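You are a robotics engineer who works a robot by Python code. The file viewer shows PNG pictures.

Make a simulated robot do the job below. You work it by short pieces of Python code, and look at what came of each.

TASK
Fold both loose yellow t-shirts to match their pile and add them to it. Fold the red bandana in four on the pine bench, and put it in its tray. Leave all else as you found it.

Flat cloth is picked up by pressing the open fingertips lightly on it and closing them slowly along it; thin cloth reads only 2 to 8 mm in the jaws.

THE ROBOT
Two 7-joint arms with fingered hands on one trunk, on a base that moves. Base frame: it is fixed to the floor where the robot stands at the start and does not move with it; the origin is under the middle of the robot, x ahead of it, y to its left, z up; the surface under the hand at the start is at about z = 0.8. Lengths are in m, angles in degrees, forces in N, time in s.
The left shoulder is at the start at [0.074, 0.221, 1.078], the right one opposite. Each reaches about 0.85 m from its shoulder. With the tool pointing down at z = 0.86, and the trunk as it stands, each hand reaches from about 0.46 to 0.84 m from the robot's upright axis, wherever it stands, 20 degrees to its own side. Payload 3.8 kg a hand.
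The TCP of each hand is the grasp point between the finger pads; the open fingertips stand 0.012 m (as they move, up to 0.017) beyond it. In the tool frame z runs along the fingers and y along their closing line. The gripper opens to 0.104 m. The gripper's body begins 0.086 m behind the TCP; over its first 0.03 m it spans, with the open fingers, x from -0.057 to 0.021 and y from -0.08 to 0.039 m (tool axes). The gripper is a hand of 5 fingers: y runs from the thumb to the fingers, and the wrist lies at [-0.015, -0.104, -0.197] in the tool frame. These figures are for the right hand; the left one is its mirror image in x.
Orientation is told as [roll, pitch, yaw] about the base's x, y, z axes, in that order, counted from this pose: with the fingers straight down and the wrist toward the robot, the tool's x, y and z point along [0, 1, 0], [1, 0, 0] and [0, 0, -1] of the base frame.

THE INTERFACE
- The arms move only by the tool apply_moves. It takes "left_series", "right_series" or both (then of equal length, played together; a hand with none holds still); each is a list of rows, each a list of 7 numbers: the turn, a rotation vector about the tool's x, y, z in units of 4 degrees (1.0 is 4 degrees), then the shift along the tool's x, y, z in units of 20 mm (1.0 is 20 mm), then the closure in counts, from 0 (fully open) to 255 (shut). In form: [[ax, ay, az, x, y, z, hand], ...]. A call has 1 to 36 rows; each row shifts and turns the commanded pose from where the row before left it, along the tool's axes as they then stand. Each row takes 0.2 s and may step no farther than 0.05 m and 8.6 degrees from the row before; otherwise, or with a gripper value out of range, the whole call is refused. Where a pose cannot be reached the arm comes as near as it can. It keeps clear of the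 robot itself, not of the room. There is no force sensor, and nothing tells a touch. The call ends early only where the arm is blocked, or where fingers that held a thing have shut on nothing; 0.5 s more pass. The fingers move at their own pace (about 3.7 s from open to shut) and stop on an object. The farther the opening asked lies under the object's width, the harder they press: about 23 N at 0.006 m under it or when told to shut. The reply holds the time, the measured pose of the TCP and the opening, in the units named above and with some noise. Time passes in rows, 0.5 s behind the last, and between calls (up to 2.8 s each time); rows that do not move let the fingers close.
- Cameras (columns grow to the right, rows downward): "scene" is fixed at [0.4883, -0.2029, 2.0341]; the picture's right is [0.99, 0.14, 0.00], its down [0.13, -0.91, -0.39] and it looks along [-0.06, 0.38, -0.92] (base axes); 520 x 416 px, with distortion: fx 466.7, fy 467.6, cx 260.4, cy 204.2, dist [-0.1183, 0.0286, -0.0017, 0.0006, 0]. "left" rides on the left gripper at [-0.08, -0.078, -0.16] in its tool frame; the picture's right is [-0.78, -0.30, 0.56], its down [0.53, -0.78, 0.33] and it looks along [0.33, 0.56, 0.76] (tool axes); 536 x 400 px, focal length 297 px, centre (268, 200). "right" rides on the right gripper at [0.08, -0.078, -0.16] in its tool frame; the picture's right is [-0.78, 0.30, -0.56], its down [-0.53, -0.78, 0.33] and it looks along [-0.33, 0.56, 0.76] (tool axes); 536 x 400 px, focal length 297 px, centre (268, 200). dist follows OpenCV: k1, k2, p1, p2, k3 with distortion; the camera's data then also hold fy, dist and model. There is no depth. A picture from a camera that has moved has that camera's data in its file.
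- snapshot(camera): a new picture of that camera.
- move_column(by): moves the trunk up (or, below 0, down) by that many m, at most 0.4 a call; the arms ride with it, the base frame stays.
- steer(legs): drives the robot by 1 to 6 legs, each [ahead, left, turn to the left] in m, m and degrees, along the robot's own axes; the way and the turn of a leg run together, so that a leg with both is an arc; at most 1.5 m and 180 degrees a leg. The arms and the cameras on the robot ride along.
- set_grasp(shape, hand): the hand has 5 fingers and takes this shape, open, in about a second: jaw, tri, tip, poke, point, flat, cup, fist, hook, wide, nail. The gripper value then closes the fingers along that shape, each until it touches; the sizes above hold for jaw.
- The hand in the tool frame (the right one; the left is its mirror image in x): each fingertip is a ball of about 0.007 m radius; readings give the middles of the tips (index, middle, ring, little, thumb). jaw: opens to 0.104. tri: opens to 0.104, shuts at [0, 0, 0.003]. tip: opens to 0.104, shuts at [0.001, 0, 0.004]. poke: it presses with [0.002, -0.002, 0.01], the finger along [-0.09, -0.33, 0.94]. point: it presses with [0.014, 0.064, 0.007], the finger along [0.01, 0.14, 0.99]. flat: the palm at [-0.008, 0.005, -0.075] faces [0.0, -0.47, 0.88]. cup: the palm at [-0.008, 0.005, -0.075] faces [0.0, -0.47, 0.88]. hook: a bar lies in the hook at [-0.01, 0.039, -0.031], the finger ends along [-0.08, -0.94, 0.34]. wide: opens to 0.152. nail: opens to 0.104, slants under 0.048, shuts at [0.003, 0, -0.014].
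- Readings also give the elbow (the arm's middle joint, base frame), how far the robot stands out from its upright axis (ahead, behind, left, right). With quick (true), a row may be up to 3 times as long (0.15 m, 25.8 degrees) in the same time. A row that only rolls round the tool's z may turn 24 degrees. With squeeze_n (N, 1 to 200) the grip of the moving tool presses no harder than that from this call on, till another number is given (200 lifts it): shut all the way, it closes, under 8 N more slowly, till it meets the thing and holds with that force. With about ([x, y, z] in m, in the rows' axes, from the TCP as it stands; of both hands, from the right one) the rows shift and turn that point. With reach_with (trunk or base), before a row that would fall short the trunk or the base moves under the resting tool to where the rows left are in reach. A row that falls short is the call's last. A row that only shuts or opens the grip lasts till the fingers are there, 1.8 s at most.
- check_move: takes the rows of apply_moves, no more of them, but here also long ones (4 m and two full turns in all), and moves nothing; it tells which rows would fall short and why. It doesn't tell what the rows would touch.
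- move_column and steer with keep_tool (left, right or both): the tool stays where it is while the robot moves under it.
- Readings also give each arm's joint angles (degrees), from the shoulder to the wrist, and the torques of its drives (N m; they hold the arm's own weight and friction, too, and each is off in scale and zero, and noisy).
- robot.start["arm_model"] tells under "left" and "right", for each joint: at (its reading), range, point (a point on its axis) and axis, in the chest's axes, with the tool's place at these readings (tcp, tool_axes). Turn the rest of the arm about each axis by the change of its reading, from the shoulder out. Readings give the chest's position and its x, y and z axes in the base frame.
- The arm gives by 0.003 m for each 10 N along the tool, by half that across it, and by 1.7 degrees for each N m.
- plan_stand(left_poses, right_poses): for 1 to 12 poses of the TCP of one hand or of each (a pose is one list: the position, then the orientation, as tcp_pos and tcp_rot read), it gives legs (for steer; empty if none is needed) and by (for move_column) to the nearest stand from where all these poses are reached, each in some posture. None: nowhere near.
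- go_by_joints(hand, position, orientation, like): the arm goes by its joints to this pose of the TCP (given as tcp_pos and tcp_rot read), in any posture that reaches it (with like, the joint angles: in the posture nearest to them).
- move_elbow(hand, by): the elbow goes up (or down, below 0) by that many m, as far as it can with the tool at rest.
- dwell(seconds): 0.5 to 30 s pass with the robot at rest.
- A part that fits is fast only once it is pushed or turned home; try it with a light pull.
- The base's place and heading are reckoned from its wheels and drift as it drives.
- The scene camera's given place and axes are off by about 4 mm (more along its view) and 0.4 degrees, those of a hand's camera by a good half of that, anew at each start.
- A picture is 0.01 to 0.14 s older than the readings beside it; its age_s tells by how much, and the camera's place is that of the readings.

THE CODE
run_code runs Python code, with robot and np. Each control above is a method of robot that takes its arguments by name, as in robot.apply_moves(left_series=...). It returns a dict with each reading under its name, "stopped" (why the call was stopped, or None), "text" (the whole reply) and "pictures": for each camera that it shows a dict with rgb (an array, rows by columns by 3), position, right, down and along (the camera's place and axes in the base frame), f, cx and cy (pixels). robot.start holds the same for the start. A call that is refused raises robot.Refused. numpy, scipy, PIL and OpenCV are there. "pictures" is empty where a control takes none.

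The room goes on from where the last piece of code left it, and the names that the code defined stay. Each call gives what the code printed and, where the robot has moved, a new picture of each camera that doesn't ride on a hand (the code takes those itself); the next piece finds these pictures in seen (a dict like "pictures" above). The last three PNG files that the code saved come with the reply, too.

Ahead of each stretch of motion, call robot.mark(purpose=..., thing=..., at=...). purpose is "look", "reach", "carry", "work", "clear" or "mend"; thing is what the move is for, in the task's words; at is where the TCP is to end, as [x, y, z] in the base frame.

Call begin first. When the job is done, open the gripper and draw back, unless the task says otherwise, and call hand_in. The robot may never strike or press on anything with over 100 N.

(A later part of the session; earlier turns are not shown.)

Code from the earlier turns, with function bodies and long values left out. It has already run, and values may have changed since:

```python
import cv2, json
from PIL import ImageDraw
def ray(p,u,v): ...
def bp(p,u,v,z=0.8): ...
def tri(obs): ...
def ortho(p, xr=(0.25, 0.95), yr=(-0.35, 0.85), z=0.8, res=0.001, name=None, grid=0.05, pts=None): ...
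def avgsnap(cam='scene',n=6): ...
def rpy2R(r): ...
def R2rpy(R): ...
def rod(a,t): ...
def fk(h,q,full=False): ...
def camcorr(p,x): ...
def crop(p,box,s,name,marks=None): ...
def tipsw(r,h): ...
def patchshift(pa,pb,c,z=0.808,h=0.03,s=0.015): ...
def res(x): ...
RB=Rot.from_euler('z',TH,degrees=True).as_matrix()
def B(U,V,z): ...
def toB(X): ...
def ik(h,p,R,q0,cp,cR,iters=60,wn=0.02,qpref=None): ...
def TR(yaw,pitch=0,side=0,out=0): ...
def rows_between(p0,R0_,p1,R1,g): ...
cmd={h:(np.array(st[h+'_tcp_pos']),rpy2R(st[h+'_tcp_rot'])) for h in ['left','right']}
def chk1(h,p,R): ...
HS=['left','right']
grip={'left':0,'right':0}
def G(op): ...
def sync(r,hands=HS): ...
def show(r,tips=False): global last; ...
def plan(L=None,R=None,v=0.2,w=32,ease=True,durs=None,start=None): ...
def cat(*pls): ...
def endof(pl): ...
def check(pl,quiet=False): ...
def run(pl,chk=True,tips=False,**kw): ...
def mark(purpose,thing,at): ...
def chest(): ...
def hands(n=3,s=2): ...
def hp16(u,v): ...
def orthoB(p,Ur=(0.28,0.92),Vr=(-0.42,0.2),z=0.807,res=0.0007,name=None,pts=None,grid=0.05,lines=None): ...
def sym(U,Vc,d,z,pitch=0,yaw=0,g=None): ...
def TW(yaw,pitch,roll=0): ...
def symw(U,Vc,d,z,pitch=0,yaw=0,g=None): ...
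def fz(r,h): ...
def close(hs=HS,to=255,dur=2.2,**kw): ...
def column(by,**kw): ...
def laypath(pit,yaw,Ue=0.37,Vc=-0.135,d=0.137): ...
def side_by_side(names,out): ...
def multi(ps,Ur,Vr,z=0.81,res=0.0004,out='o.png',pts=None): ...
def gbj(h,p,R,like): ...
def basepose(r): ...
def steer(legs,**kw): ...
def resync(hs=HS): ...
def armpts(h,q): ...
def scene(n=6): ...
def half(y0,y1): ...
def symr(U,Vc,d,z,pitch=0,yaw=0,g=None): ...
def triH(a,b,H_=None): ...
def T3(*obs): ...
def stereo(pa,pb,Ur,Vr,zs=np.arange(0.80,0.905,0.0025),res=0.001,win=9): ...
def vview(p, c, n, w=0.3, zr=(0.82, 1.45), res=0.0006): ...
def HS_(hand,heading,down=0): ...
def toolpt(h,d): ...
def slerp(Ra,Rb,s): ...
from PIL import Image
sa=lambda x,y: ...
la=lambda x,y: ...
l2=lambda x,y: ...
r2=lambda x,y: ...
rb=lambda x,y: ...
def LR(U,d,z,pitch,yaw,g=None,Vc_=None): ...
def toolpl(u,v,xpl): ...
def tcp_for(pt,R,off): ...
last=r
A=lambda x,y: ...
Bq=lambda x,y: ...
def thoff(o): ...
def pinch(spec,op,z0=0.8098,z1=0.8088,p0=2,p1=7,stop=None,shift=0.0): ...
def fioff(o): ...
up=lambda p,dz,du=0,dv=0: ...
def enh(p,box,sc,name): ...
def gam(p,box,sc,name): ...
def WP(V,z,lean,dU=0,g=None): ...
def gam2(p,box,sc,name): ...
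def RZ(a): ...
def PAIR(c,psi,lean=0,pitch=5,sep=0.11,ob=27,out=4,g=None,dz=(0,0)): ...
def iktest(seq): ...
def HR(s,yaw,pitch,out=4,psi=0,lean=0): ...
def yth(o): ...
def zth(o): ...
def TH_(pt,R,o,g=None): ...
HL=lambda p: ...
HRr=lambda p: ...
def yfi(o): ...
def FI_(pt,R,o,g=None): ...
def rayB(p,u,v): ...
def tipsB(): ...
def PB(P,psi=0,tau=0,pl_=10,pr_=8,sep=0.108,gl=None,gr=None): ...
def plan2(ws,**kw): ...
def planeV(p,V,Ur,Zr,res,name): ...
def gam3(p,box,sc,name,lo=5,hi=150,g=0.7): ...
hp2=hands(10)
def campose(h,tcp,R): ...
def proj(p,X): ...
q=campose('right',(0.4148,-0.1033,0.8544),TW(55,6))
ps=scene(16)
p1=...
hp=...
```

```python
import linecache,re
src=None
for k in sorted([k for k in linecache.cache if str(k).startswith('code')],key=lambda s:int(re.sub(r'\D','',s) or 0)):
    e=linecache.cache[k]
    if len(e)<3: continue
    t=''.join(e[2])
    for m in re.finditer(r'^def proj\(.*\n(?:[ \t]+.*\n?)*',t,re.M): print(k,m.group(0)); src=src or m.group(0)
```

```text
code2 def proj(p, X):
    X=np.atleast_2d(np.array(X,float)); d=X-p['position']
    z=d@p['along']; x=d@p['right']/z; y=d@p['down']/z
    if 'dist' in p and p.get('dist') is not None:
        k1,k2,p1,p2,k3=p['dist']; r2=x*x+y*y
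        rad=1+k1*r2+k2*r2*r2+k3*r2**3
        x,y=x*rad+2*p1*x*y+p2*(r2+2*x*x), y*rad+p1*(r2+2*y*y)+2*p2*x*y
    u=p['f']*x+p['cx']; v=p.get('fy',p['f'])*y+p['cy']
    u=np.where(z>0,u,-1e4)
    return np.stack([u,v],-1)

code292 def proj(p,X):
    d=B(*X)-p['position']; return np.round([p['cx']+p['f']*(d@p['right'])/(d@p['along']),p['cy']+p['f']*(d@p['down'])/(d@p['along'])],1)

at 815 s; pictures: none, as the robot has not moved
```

```python
exec(src)
print('tip',T3((hp2['right'],253.5,280.75),(hp['right'],297,244.4)))
print('side',T3((hp2['right'],100+540/4,130+692/4),(hp['right'],150+612/5,150+596/5)))
print('tip3',T3((hp2['right'],253.5,280.75),(hp['right'],297,244.4),(hp['left'],260+372/6,70+410/6)))
print('tipLR',T3((hp['right'],297,244.4),(hp['left'],260+372/6,70+410/6)))
for nm,px in dict(tip=(297,244.4),crest=(262,252),low=(255,267),corner=(272.4,269.2)).items():
    o,d=rayB(hp['right'],px[0]-.5,px[1]-.5); print(nm,[np.round(o+d*(z-o[2])/d[2],3).tolist() for z in (0.815,0.825,0.835,0.845,0.855)])
for nm,px in dict(tip=(322,138.3),crest=(260+480/6,70+490/6),base=(260+470/6,70+560/6)).items():
    o,d=rayB(hp['left'],px[0]-.5,px[1]-.5); print('L',nm,[np.round(o+d*(z-o[2])/d[2],3).tolist() for z in (0.815,0.825,0.835,0.845,0.855)])
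```

```text
tip (array([ 0.442, -0.133,  0.84 ]), [(np.float64(0.1), np.float64(0.2)), (np.float64(-0.1), np.float64(-0.1))])
side (array([ 0.441, -0.146,  0.795]), [(np.float64(0.0), np.float64(-0.1)), (np.float64(0.0), np.float64(0.1))])
tip3 (array([ 0.428, -0.123,  0.859]), [(np.float64(-3.1), np.float64(3.3)), (np.float64(1.7), np.float64(-0.1)), (np.float64(-1.9), np.float64(0.3))])
tipLR (array([ 0.424, -0.12 ,  0.863]), [(np.float64(-0.4), np.float64(0.2)), (np.float64(-0.2), np.float64(-0.2))])
tip [[0.461, -0.148, 0.815], [0.453, -0.142, 0.825], [0.446, -0.136, 0.835], [0.438, -0.13, 0.845], [0.43, -0.125, 0.855]]
crest [[0.435, -0.122, 0.815], [0.429, -0.118, 0.825], [0.423, -0.114, 0.835], [0.417, -0.109, 0.845], [0.411, -0.105, 0.855]]
low [[0.422, -0.122, 0.815], [0.417, -0.118, 0.825], [0.411, -0.113, 0.835], [0.406, -0.109, 0.845], [0.4, -0.105, 0.855]]
corner [[0.429, -0.136, 0.815], [0.423, -0.131, 0.825], [0.417, -0.125, 0.835], [0.412, -0.12, 0.845], [0.406, -0.115, 0.855]]
L tip [[0.45, -0.162, 0.815], [0.444, -0.153, 0.825], [0.439, -0.144, 0.835], [0.433, -0.135, 0.845], [0.428, -0.126, 0.855]]
L crest [[0.424, -0.132, 0.815], [0.42, -0.124, 0.825], [0.415, -0.117, 0.835], [0.411, -0.109, 0.845], [0.406, -0.101, 0.855]]
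L base [[0.426, -0.116, 0.815], [0.422, -0.109, 0.825], [0.417, -0.101, 0.835], [0.413, -0.094, 0.845], [0.408, -0.087, 0.855]]
at 815 s; pictures: none, as the robot has not moved
```

```python
p1=plan(R=[((0.4235,-0.1205,0.821),TW(6,3),G(0.03))],v=0.05)
p2=plan(R=[(None,None,255)],durs=[1.4],ease=False,start=endof(p1))
p3=plan(R=[(None,None,255)],durs=[0.4],ease=False,start=endof(p2))
r=run(cat(cat(p1,p2),p3),chk=False,tips=True,squeeze_n=9); tipsB()
hp=hands(6)
gam2(hp['right'],(150,150,370,350),5,'b.png')
gam2(hp['left'],(260,70,420,220),6,'a.png')
```

```text
t 819.5 stopped None chest [-0.0054, 0.0667, 1.086] base [-0.0384, 0.0624, 10.9]
  left B [0.4105 0.0356 0.9456] err mm [0.5 0.6 0.6] deg [-0.   0.1  0.4] gap 0.0 q [85.7, 38.9, -62.8, 121.4, 76.8, -68.7, 13.3] tq [12.46, 0.06, 7.22, 1.05, -0.16, 0.77, 0.17]
     tips [[-0.0085, 0.0028, 0.0015], [0.0121, 0.007, 0.0032], [0.0284, 0.0009, 0.0012], [0.0433, 0.0031, -0.0118], [-0.0001, 0.0069, -0.0019]]
  right B [ 0.4234 -0.1206  0.8211] err mm [-0.1 -0.1  0.1] deg [-0.1  0.  -0.1] gap 0.0064 q [70.4, 74.6, -70.6, 139.5, 39.6, -68.4, 65.0] tq [8.42, 2.8, 4.43, 2.96, -0.74, 0.36, 0.0]
     tips [[0.0053, 0.0094, 0.004], [-0.0114, 0.0087, 0.0025], [-0.0283, 0.0043, 0.0008], [-0.043, 0.007, -0.0126], [0.0, -0.005, 0.001]]
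left [[0.404, 0.0294, 0.9444], [0.4245, 0.034, 0.9432], [0.4367, 0.0465, 0.9445], [0.4506, 0.052, 0.9577], [0.4131, 0.0295, 0.9482]]
right [[0.4324, -0.1143, 0.8176], [0.4334, -0.131, 0.8191], [0.4308, -0.1482, 0.8205], [0.4343, -0.1627, 0.8341], [0.4185, -0.1211, 0.8198]]
at 819 s; pictures: scene, hands.png, b.png, a.png
```

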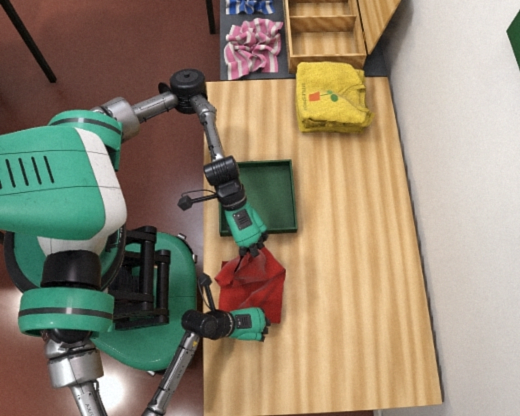

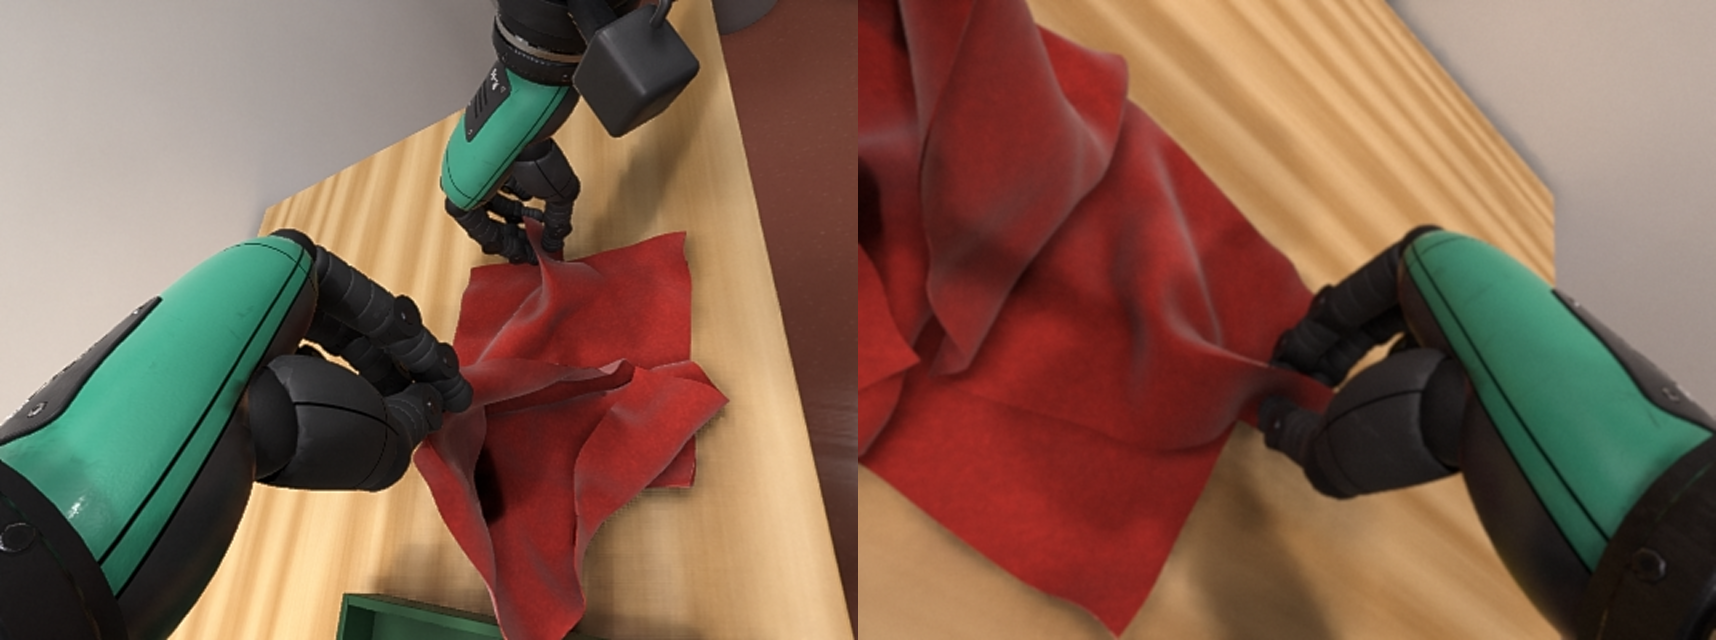

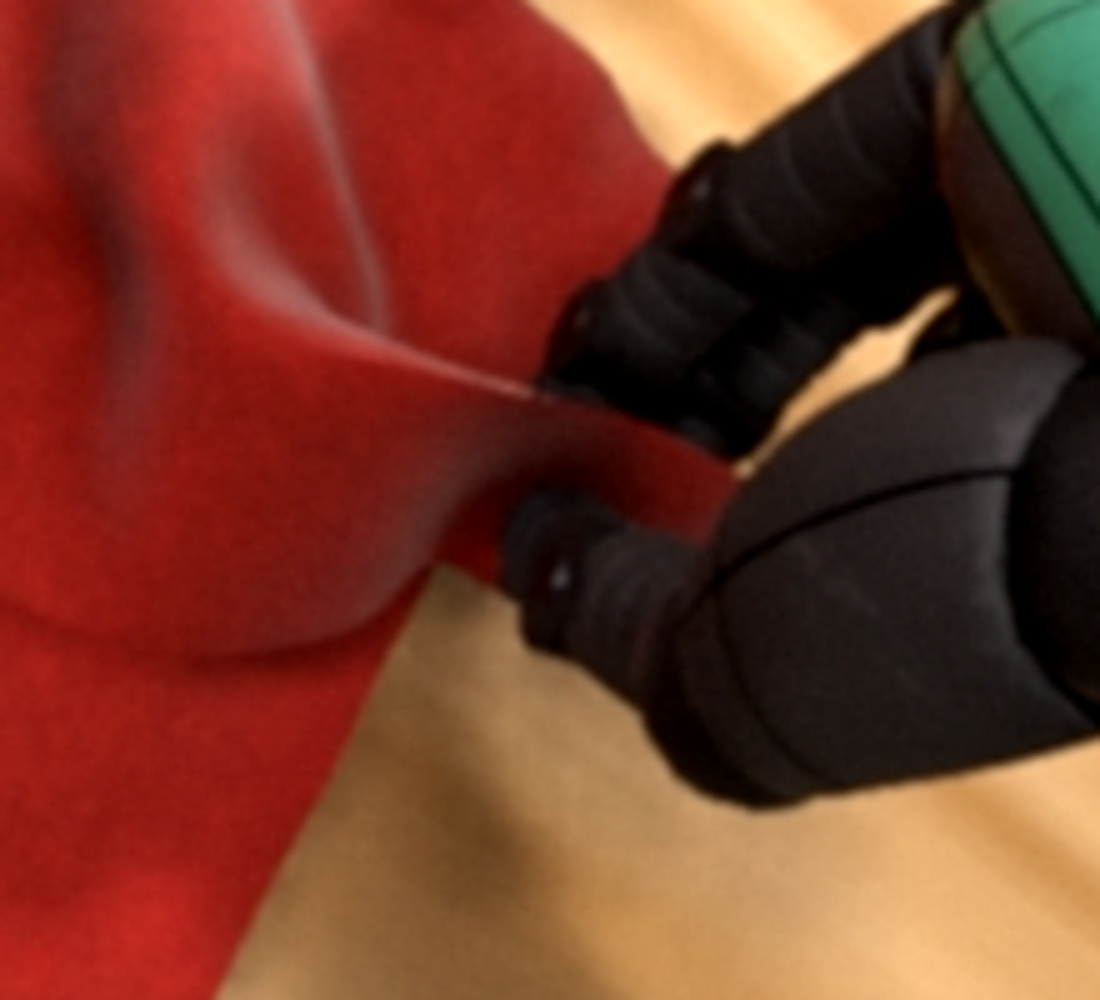

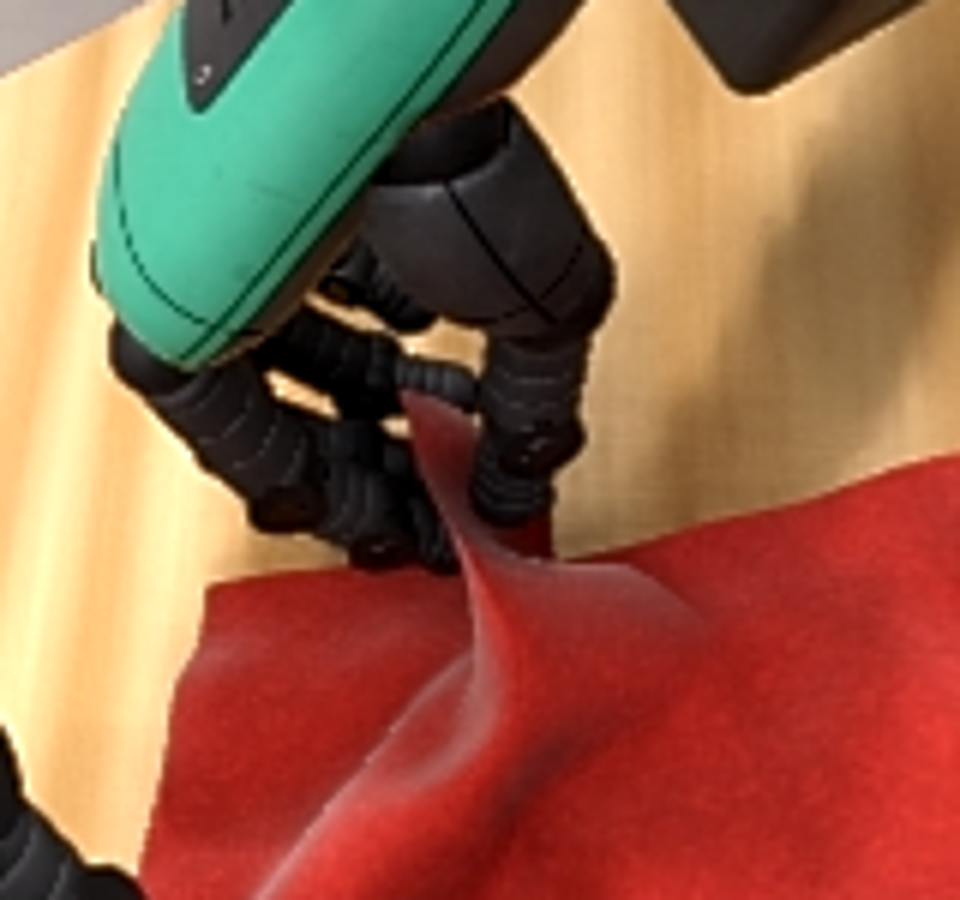

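```python
mark('mend','red bandana',(0.46,-0.20,0.97))
pl=plan(L=[((0.425,0.04,0.955),TW(-58,6),None),((0.455,0.045,0.975),TW(-45,8),None)],
        R=[((0.44,-0.15,0.89),TW(10,5),None),((0.46,-0.205,0.97),TW(18,8),None)],v=0.11,w=25)
try:
    r=run(pl,tips=True)
except RuntimeError as e: print(e)
ps=scene(6)
hp=hands(6)
gam2(ps,(205,215,335,365),7,'s.png')
```

```text
t 822.1 stopped None chest [-0.0053, 0.0667, 1.0859] base [-0.0384, 0.0624, 10.9]
  left B [0.4555 0.0448 0.9756] err mm [ 0.5 -0.2  0.6] deg [-0.1  0.2  0.6] gap 0.0 q [89.7, 37.0, -62.5, 119.5, 65.4, -74.1, 32.9] tq [13.2, -0.03, 7.37, 0.93, -0.43, 0.72, 0.13]
     tips [[-0.0085, 0.0028, 0.0015], [0.0117, 0.007, 0.0031], [0.0284, 0.0009, 0.0012], [0.0433, 0.0031, -0.0118], [-0.0001, 0.0069, -0.0019]]
  right B [ 0.4597 -0.2053  0.9703] err mm [-0.3 -0.3  0.3] deg [ 0.1  0.1 -0. ] gap 0.0064 q [81.8, 89.5, -54.6, 129.2, 80.9, -59.7, 25.7] tq [7.45, 2.94, 5.25, 0.01, -0.34, 0.96, -0.02]
     tips [[0.0053, 0.0094, 0.004], [-0.0105, 0.0077, 0.0032], [-0.0282, 0.0032, 0.0013], [-0.043, 0.007, -0.0126], [0.0, -0.005, 0.001]]
at 822 s; pictures: scene, hands.png, s.png
```

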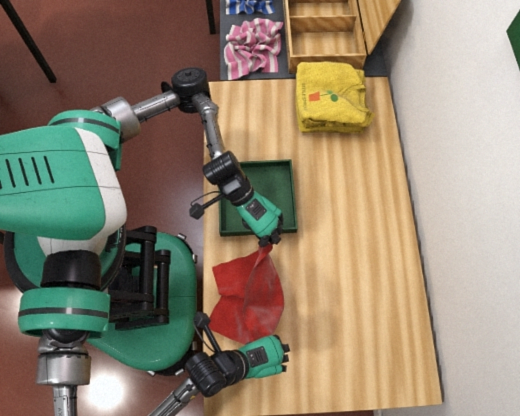

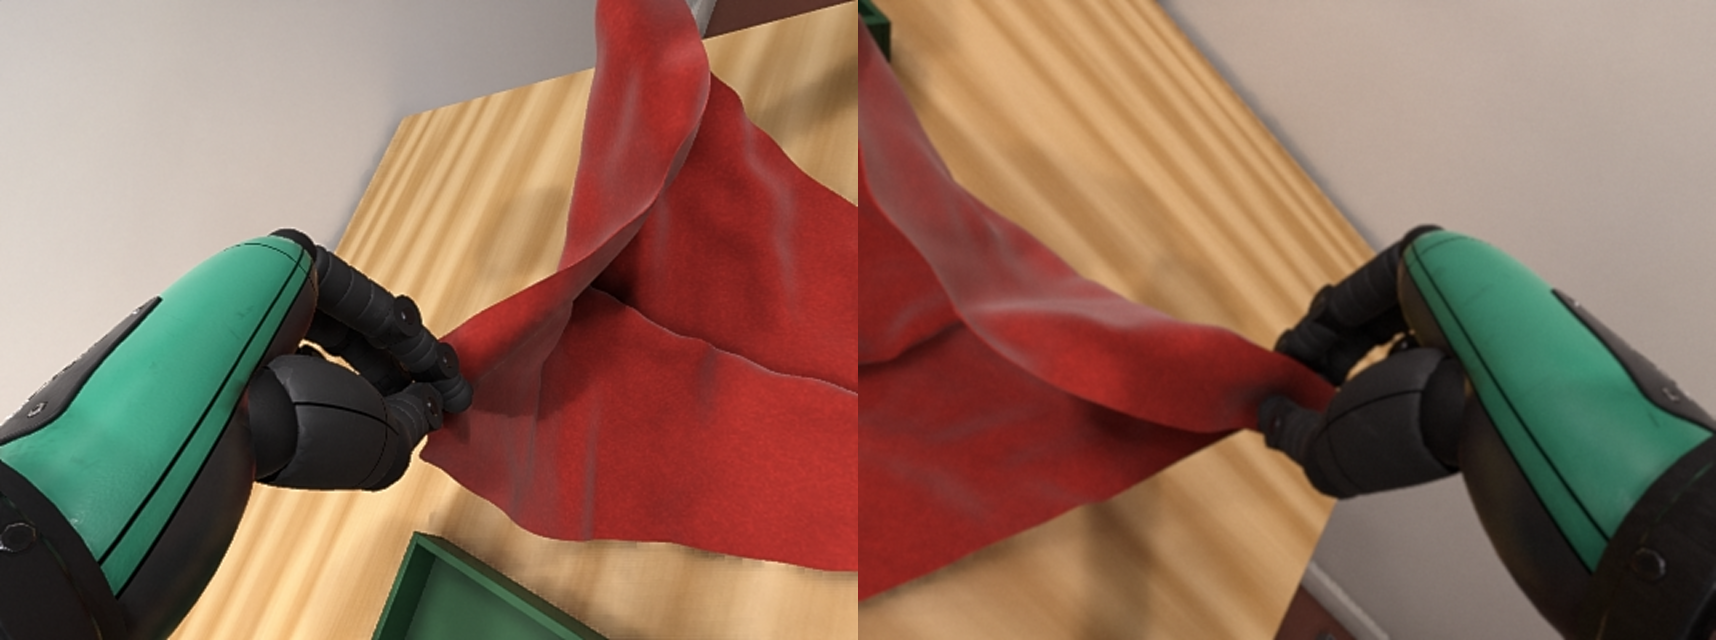

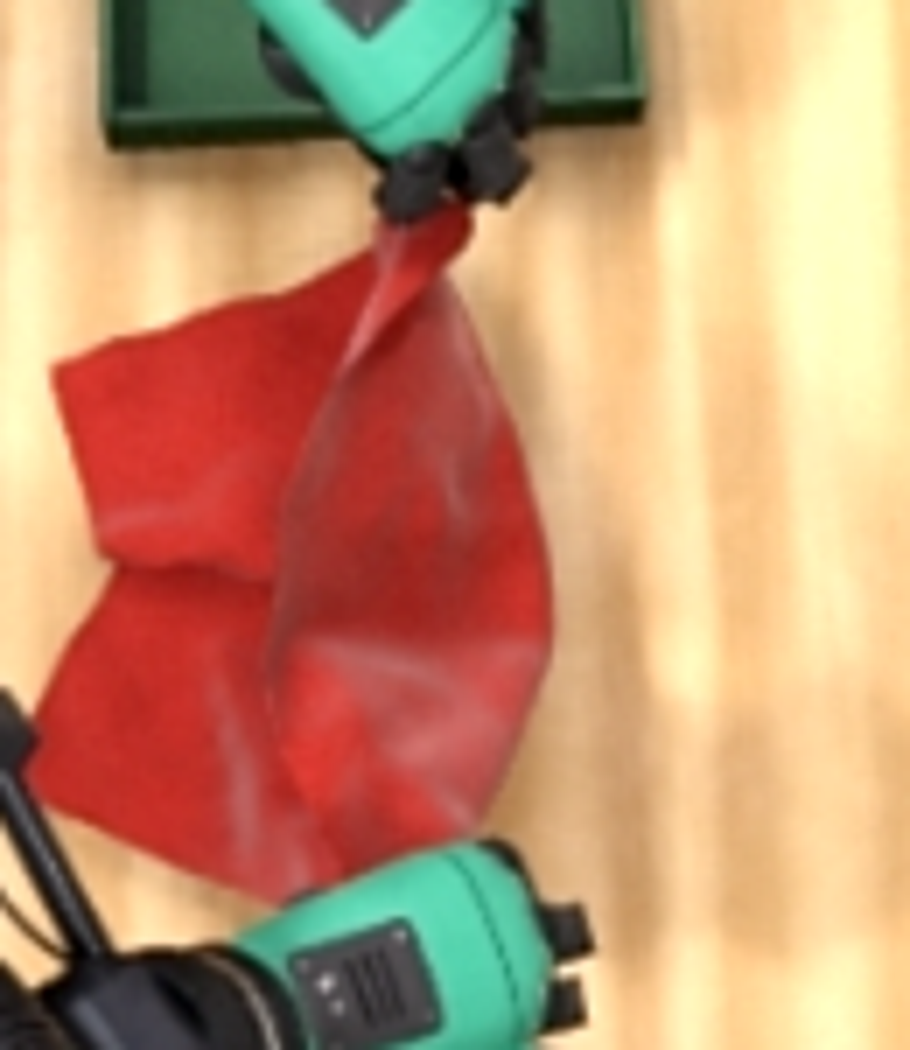

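```python
import inspect
ps=scene(); Image.fromarray(cv2.resize(ps['rgb'],None,fx=2,fy=2,interpolation=cv2.INTER_CUBIC)).save('s.png')
hh=hands()
tipsB()
for h in HS: print(h,np.round(toB(cmd[h][0]),4))
```

```text
left [[0.4515, 0.0367, 0.9745], [0.469, 0.0477, 0.9736], [0.4765, 0.0639, 0.9747], [0.4873, 0.074, 0.9879], [0.46, 0.04, 0.9785]]
right [[0.4675, -0.1972, 0.9676], [0.4707, -0.2128, 0.9682], [0.4717, -0.2311, 0.9694], [0.478, -0.2446, 0.9837], [0.4552, -0.2068, 0.9686]]
left [0.455 0.045 0.975]
right [ 0.46  -0.205  0.97 ]
at 822 s; pictures: s.png, hands.png
```

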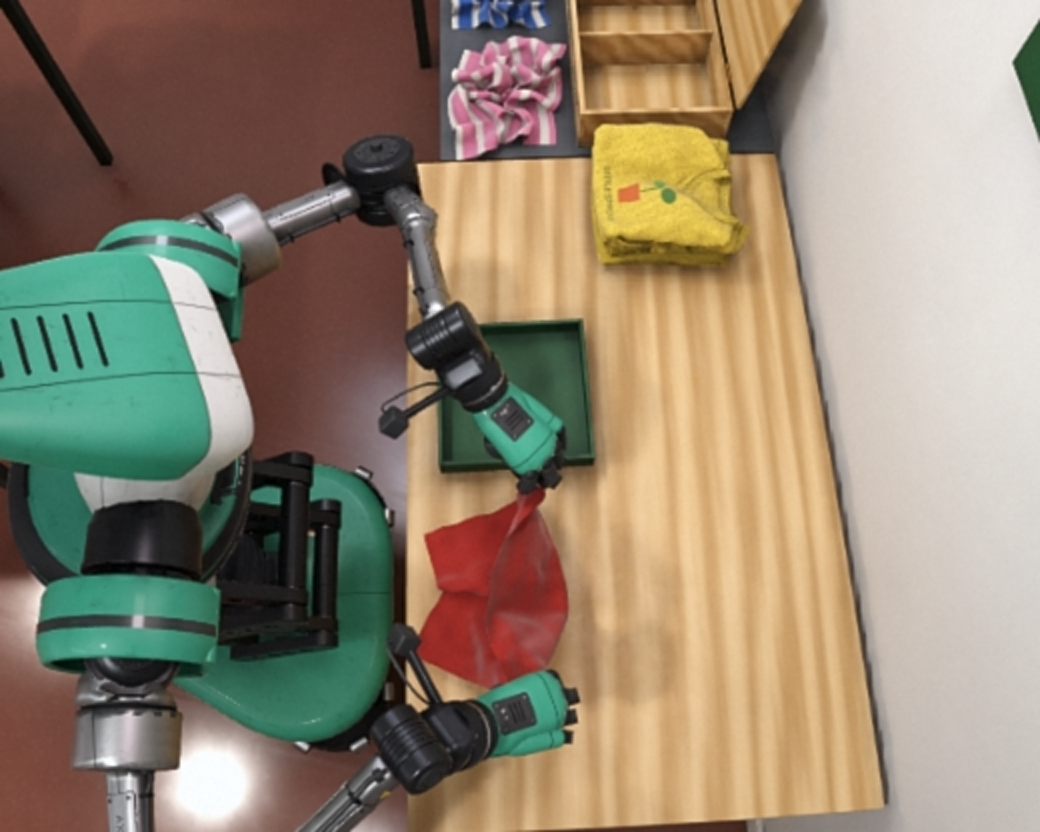

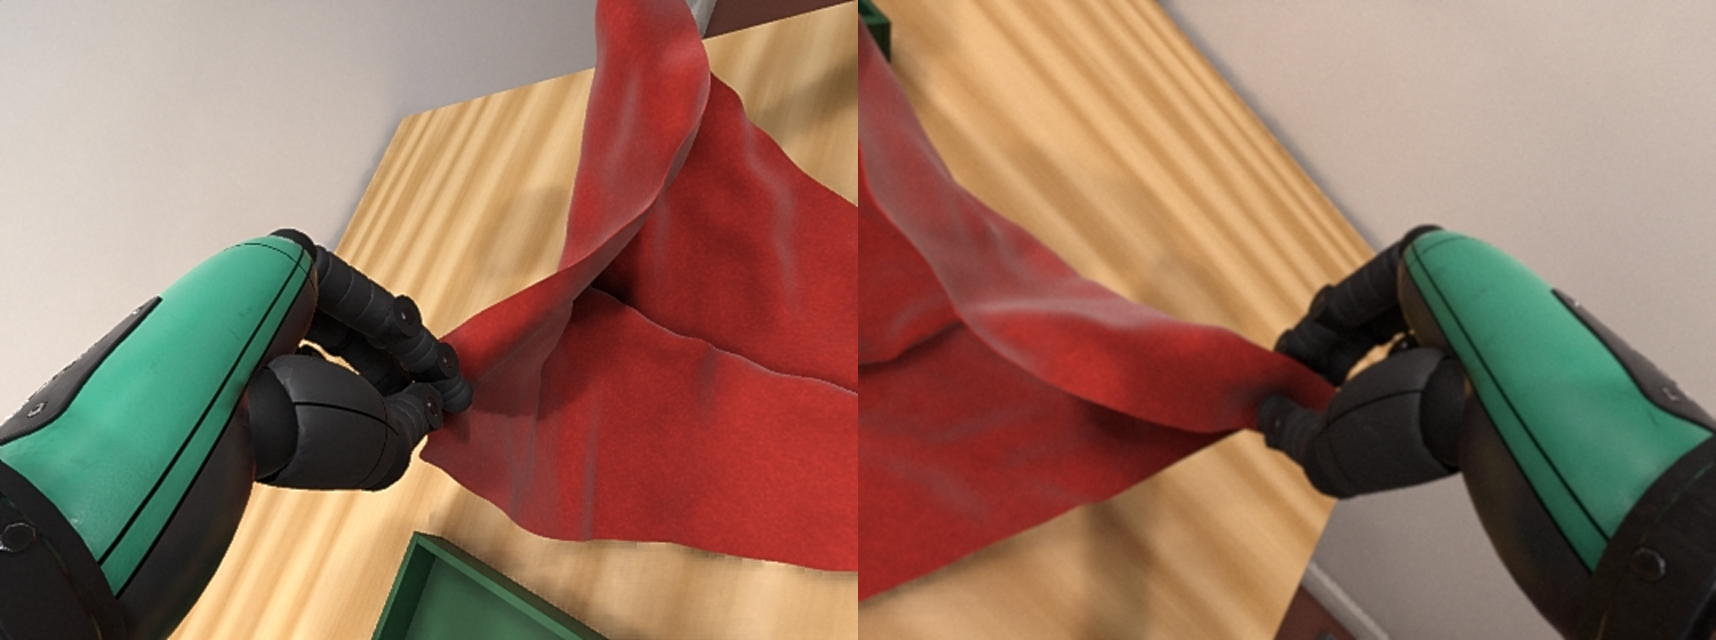

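```python
for U,z,pit,yl,yr in [(0.44,1.135,8,-30,18),(0.44,1.135,20,-30,18),(0.44,1.135,30,-30,18),(0.46,1.135,20,-30,18),(0.43,1.14,25,-30,20)]:
    p=plan(L=[((U,0.04,z),TW(yl,pit),None)],R=[((U,-0.24,z),TW(yr,pit),None)],v=0.12)
    print(U,z,pit,yl,yr); check(p)
```

```text
0.44 1.135 8 -30 18
check 10 rows: every row is in reach
0.44 1.135 20 -30 18
check 10 rows: every row is in reach
0.44 1.135 30 -30 18
check 10 rows: every row is in reach
0.46 1.135 20 -30 18
check 10 rows: every row is in reach
0.43 1.14 25 -30 20
check 10 rows: every row is in reach
at 822 s; pictures: scene
```

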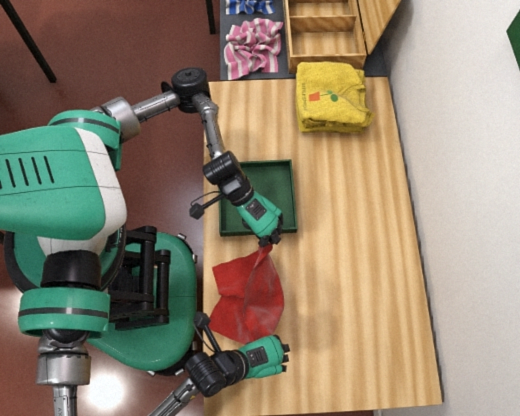

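```python
mark('work','red bandana',(0.44,0.04,1.135))
p=plan(L=[((0.44,0.04,1.135),TW(-30,10),None)],R=[((0.44,-0.238,1.135),TW(18,10),None)],v=0.09)
r=run(p,tips=True)
ps=scene(); crop(ps,(160,180,360,400),4,'s.png')
hh=hands()
```

```text
t 825.2 stopped None chest [-0.0049, 0.0667, 1.0858] base [-0.0384, 0.0624, 10.9]
  left B [0.4406 0.0398 1.1354] err mm [ 0.6 -0.2  0.4] deg [ 0.1 -0.2  0.4] gap 0.0 q [110.0, 26.1, -55.2, 110.4, 71.6, -94.4, 48.7] tq [12.45, 0.48, 6.4, -0.77, -0.69, 0.62, 0.15]
     tips [[-0.0085, 0.0028, 0.0015], [0.0117, 0.007, 0.0031], [0.0284, 0.0009, 0.0012], [0.0433, 0.0031, -0.0118], [-0.0001, 0.0069, -0.0019]]
  right B [ 0.4403 -0.2381  1.1344] err mm [ 0.3 -0.1 -0.6] deg [-0.  -0.2 -0. ] gap 0.0064 q [101.1, 81.3, -44.2, 115.5, 94.7, -84.8, 18.4] tq [7.67, -0.33, 4.11, -0.48, -0.41, 1.05, 0.01]
     tips [[0.0053, 0.0094, 0.004], [-0.0105, 0.0077, 0.0032], [-0.0282, 0.0032, 0.0013], [-0.043, 0.007, -0.0126], [0.0, -0.005, 0.001]]
at 827 s; pictures: scene, s.png, hands.png
```

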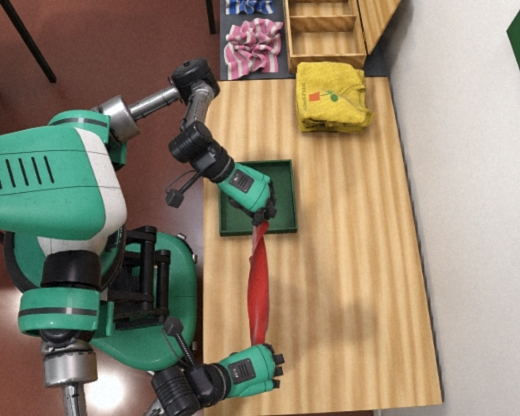

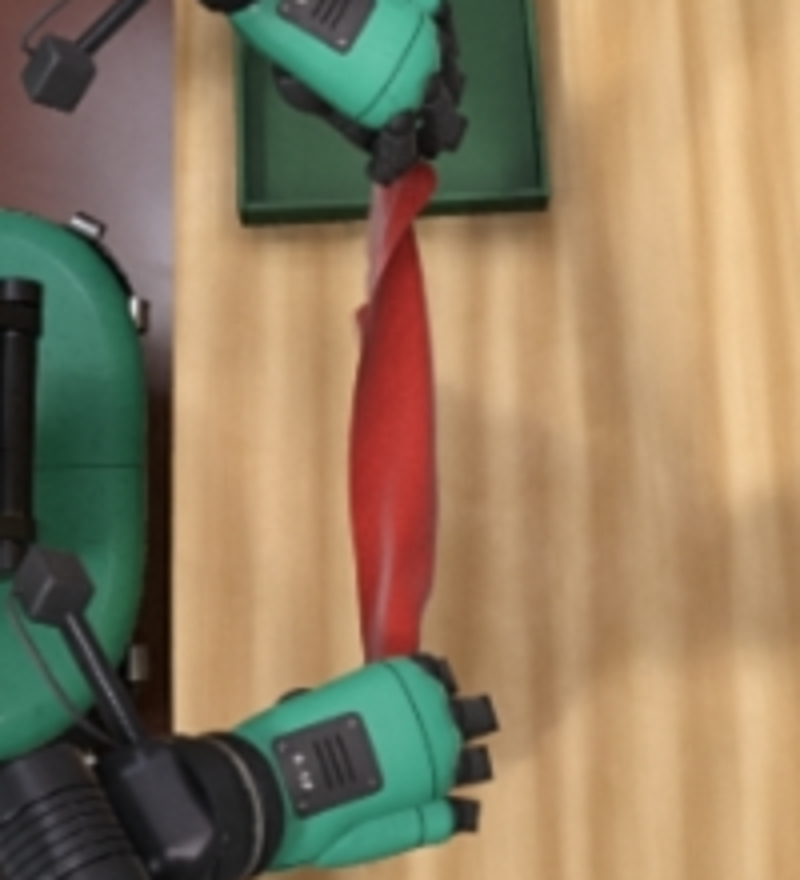

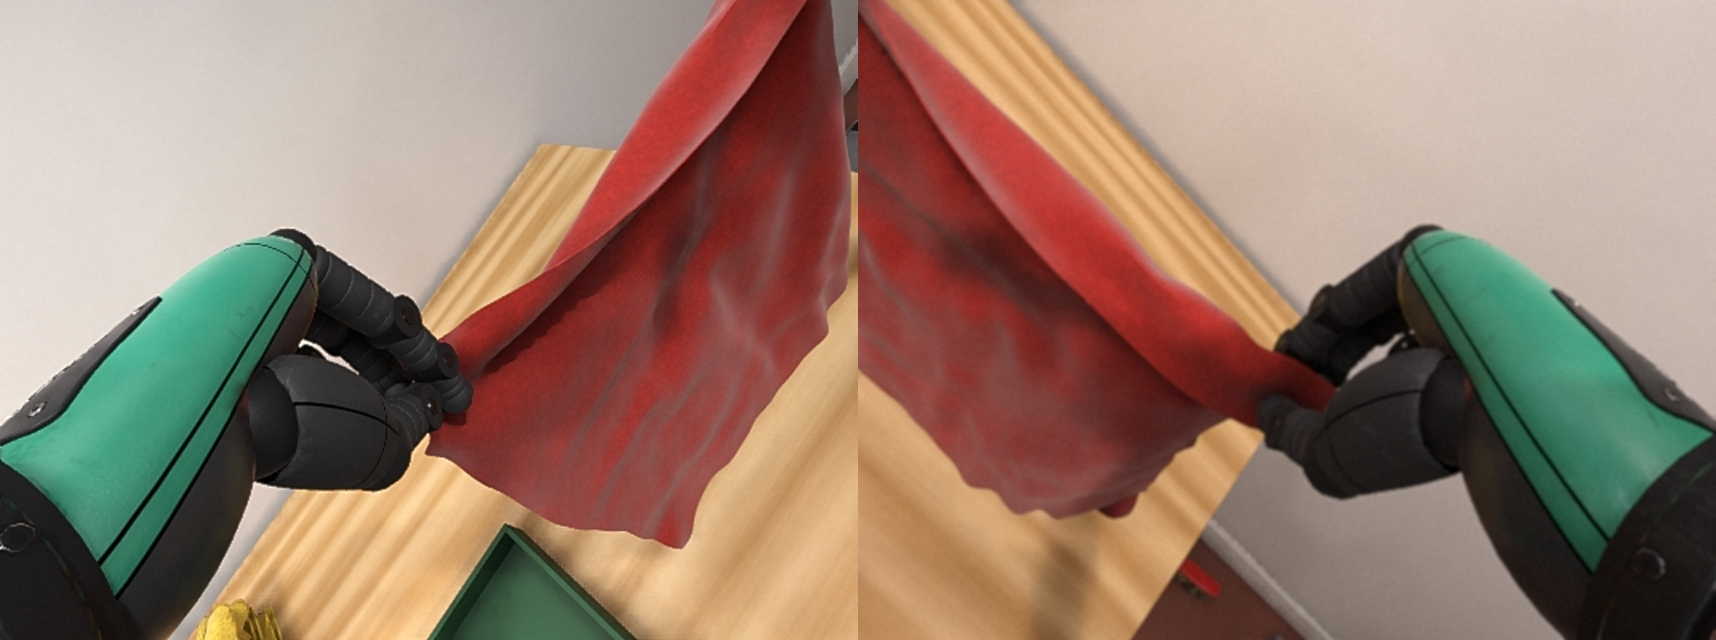

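```python
def planeU(p,U0,Vr,Zr,res):
    V,Z=np.meshgrid(np.arange(Vr[1],Vr[0],-res),np.arange(Zr[1],Zr[0],-res))
    X=np.stack([np.full_like(V,U0),V,Z],-1)@RB.T-p['position']
    x=X@p['right']; y=X@p['down']; z=X@p['along']
    mu=(p['cx']+p['f']*x/z).astype(np.float32); mv=(p['cy']+p['f']*y/z).astype(np.float32)
    mu[z<=0]=-10
    im=Image.fromarray(cv2.remap(p['rgb'],mu,mv,cv2.INTER_CUBIC)); d=ImageDraw.Draw(im)
    for v in np.arange(np.ceil(Vr[0]/0.05)*0.05,Vr[1],0.05): d.line([((Vr[1]-v)/res,0),((Vr[1]-v)/res,im.height)],fill=(0,0,255)); d.text(((Vr[1]-v)/res+2,2),f'{v:.2f}',fill=(0,0,255))
    for zz in np.arange(np.ceil(Zr[0]/0.05)*0.05,Zr[1],0.05): d.line([(0,(Zr[1]-zz)/res),(im.width,(Zr[1]-zz)/res)],fill=(0,0,255)); d.text((2,(Zr[1]-zz)/res+2),f'{zz:.2f}',fill=(0,0,255))
    return np.array(im)
a=[planeU(hh[h],0.44,(-0.31,0.11),(0.77,1.19),0.0005) for h in HS]
Image.fromarray(np.hstack(a)).save('pu.png')
gam3(hh['left'],(230,0,536,360),3,'l.png',lo=10,hi=220,g=0.9)
gam3(hh['right'],(0,0,320,360),3,'r.png',lo=10,hi=220,g=0.9)
for h in HS: print(h,np.round(toB(hh[h]['position']),3))
```

```text
left [0.31  0.024 1.279]
right [ 0.316 -0.193  1.278]
at 827 s; pictures: pu.png, l.png, r.png
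```

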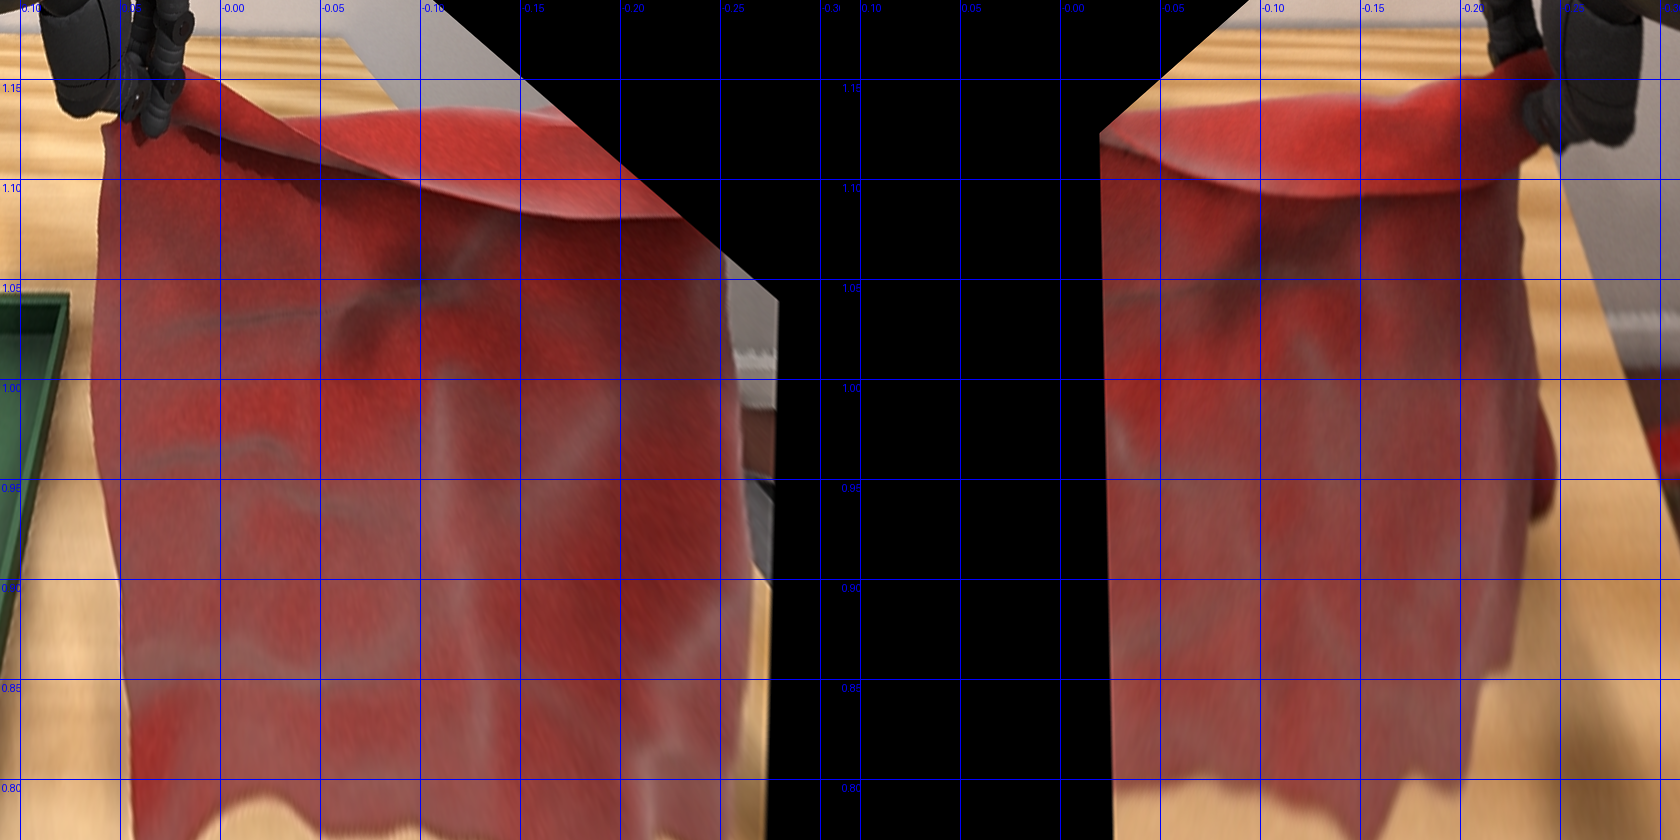

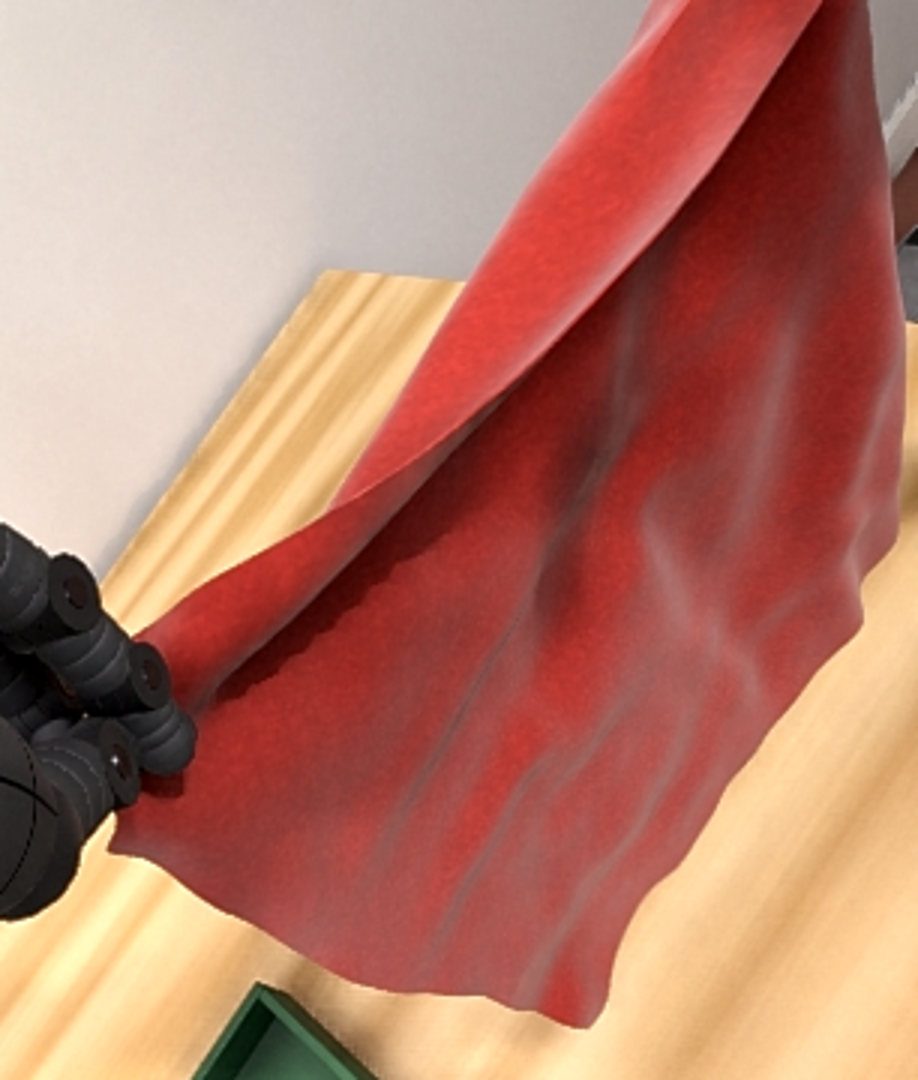

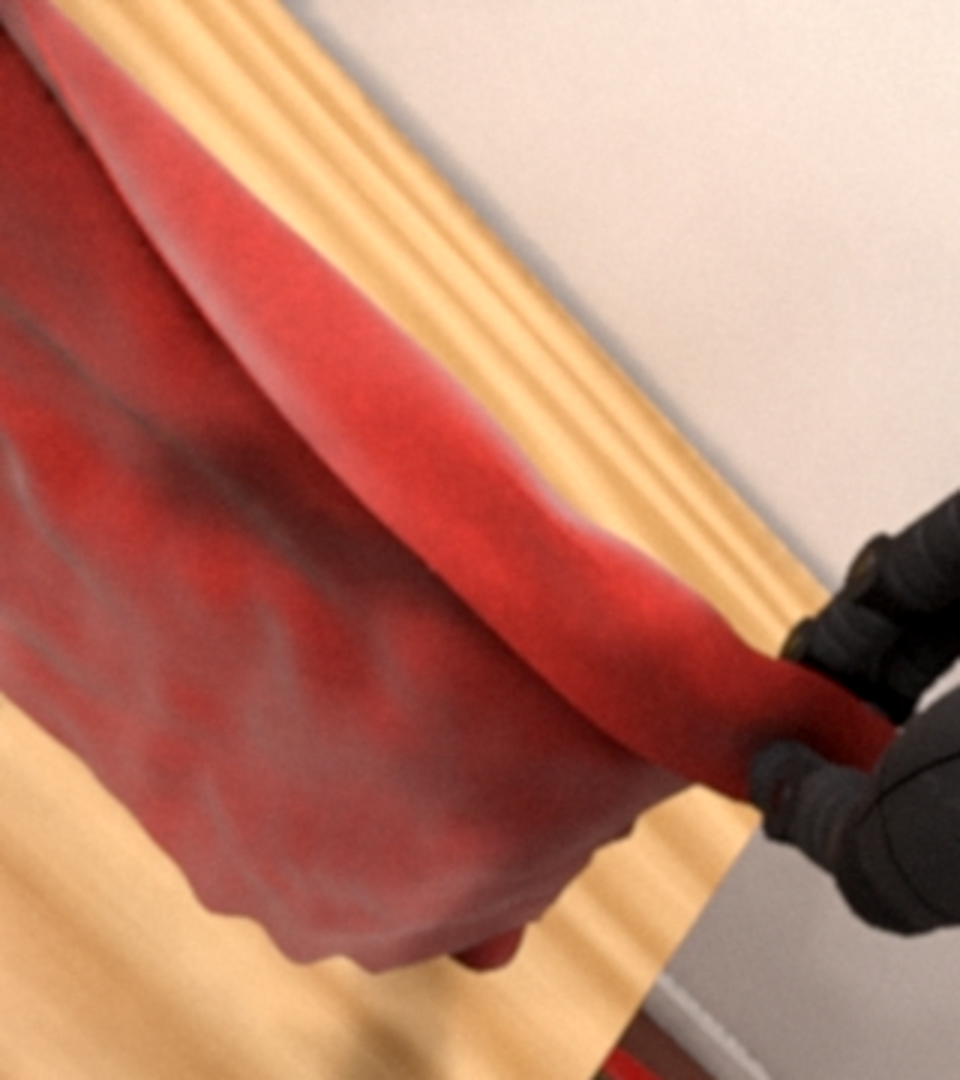

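```python
print('BL',T3((hh['left'],230+588/3,1026/3),(ps,160+361/4,180+313/4)))
for cand in [(230+897/3,545/3),(230+862/3,620/3)]:
    for rc in [(495/3,968/3),(523/3,935/3),(375/3,972/3),(305/3,965/3),(210/3,910/3)]:
        print(cand,rc,T3((hh['left'],*cand),(hh['right'],*rc)))
multi([hh['left'],hh['right'],ps],(0.30,0.60),(-0.32,0.12),z=0.81,res=0.0006,out='o.png')
```

```text
BL (array([0.428, 0.042, 0.826]), [(np.float64(-6.2), np.float64(0.5)), (np.float64(-1.8), np.float64(2.1))])
(529.0, 181.66666666666666) (165.0, 322.6666666666667) (array([ 0.472, -0.263,  0.768]), [(np.float64(-20.9), np.float64(-16.0)), (np.float64(-22.8), np.float64(13.4))])
(529.0, 181.66666666666666) (174.33333333333334, 311.6666666666667) (array([ 0.467, -0.249,  0.813]), [(np.float64(-24.8), np.float64(-23.7)), (np.float64(-31.5), np.float64(14.7))])
(529.0, 181.66666666666666) (125.0, 324.0) (array([ 0.441, -0.227,  0.809]), [(np.float64(-11.1), np.float64(-5.1)), (np.float64(-9.4), np.float64(7.9))])
(529.0, 181.66666666666666) (101.66666666666667, 321.6666666666667) (array([ 0.422, -0.203,  0.85 ]), [(np.float64(-5.2), np.float64(-1.9)), (np.float64(-4.1), np.float64(3.8))])
(529.0, 181.66666666666666) (70.0, 303.3333333333333) (array([ 0.402, -0.166,  0.917]), [(np.float64(-2.0), np.float64(-0.7)), (np.float64(-1.7), np.float64(1.4))])
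(517.3333333333333, 206.66666666666666) (165.0, 322.6666666666667) (array([ 0.498, -0.27 ,  0.675]), [(np.float64(-20.1), np.float64(-20.5)), (np.float64(-26.3), np.float64(12.1))])
(517.3333333333333, 206.66666666666666) (174.33333333333334, 311.6666666666667) (array([ 0.485, -0.247,  0.753]), [(np.float64(-23.0), np.float64(-30.0)), (np.float64(-36.6), np.float64(12.1))])
(517.3333333333333, 206.66666666666666) (125.0, 324.0) (array([ 0.466, -0.233,  0.709]), [(np.float64(-12.0), np.float64(-6.7)), (np.float64(-10.9), np.float64(8.4))])
(517.3333333333333, 206.66666666666666) (101.66666666666667, 321.6666666666667) (array([ 0.442, -0.204,  0.764]), [(np.float64(-6.4), np.float64(-2.8)), (np.float64(-5.3), np.float64(4.6))])
(517.3333333333333, 206.66666666666666) (70.0, 303.3333333333333) (array([ 0.414, -0.162,  0.858]), [(np.float64(-3.3), np.float64(-1.3)), (np.float64(-2.8), np.float64(2.4))])
at 827 s; pictures: none, as the robot has not moved
```

```python
multi([hh['left'],hh['right'],ps],(0.30,0.60),(-0.32,0.12),z=0.81,res=0.0006,out='o2.png')
import os; print(os.getcwd(), [f for f in os.listdir('.') if f.startswith('o')])
```

```text
/workdir/runs/start0 ['o2.png', 'o.png']
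at 827 s; pictures: none, as the robot has not moved
```

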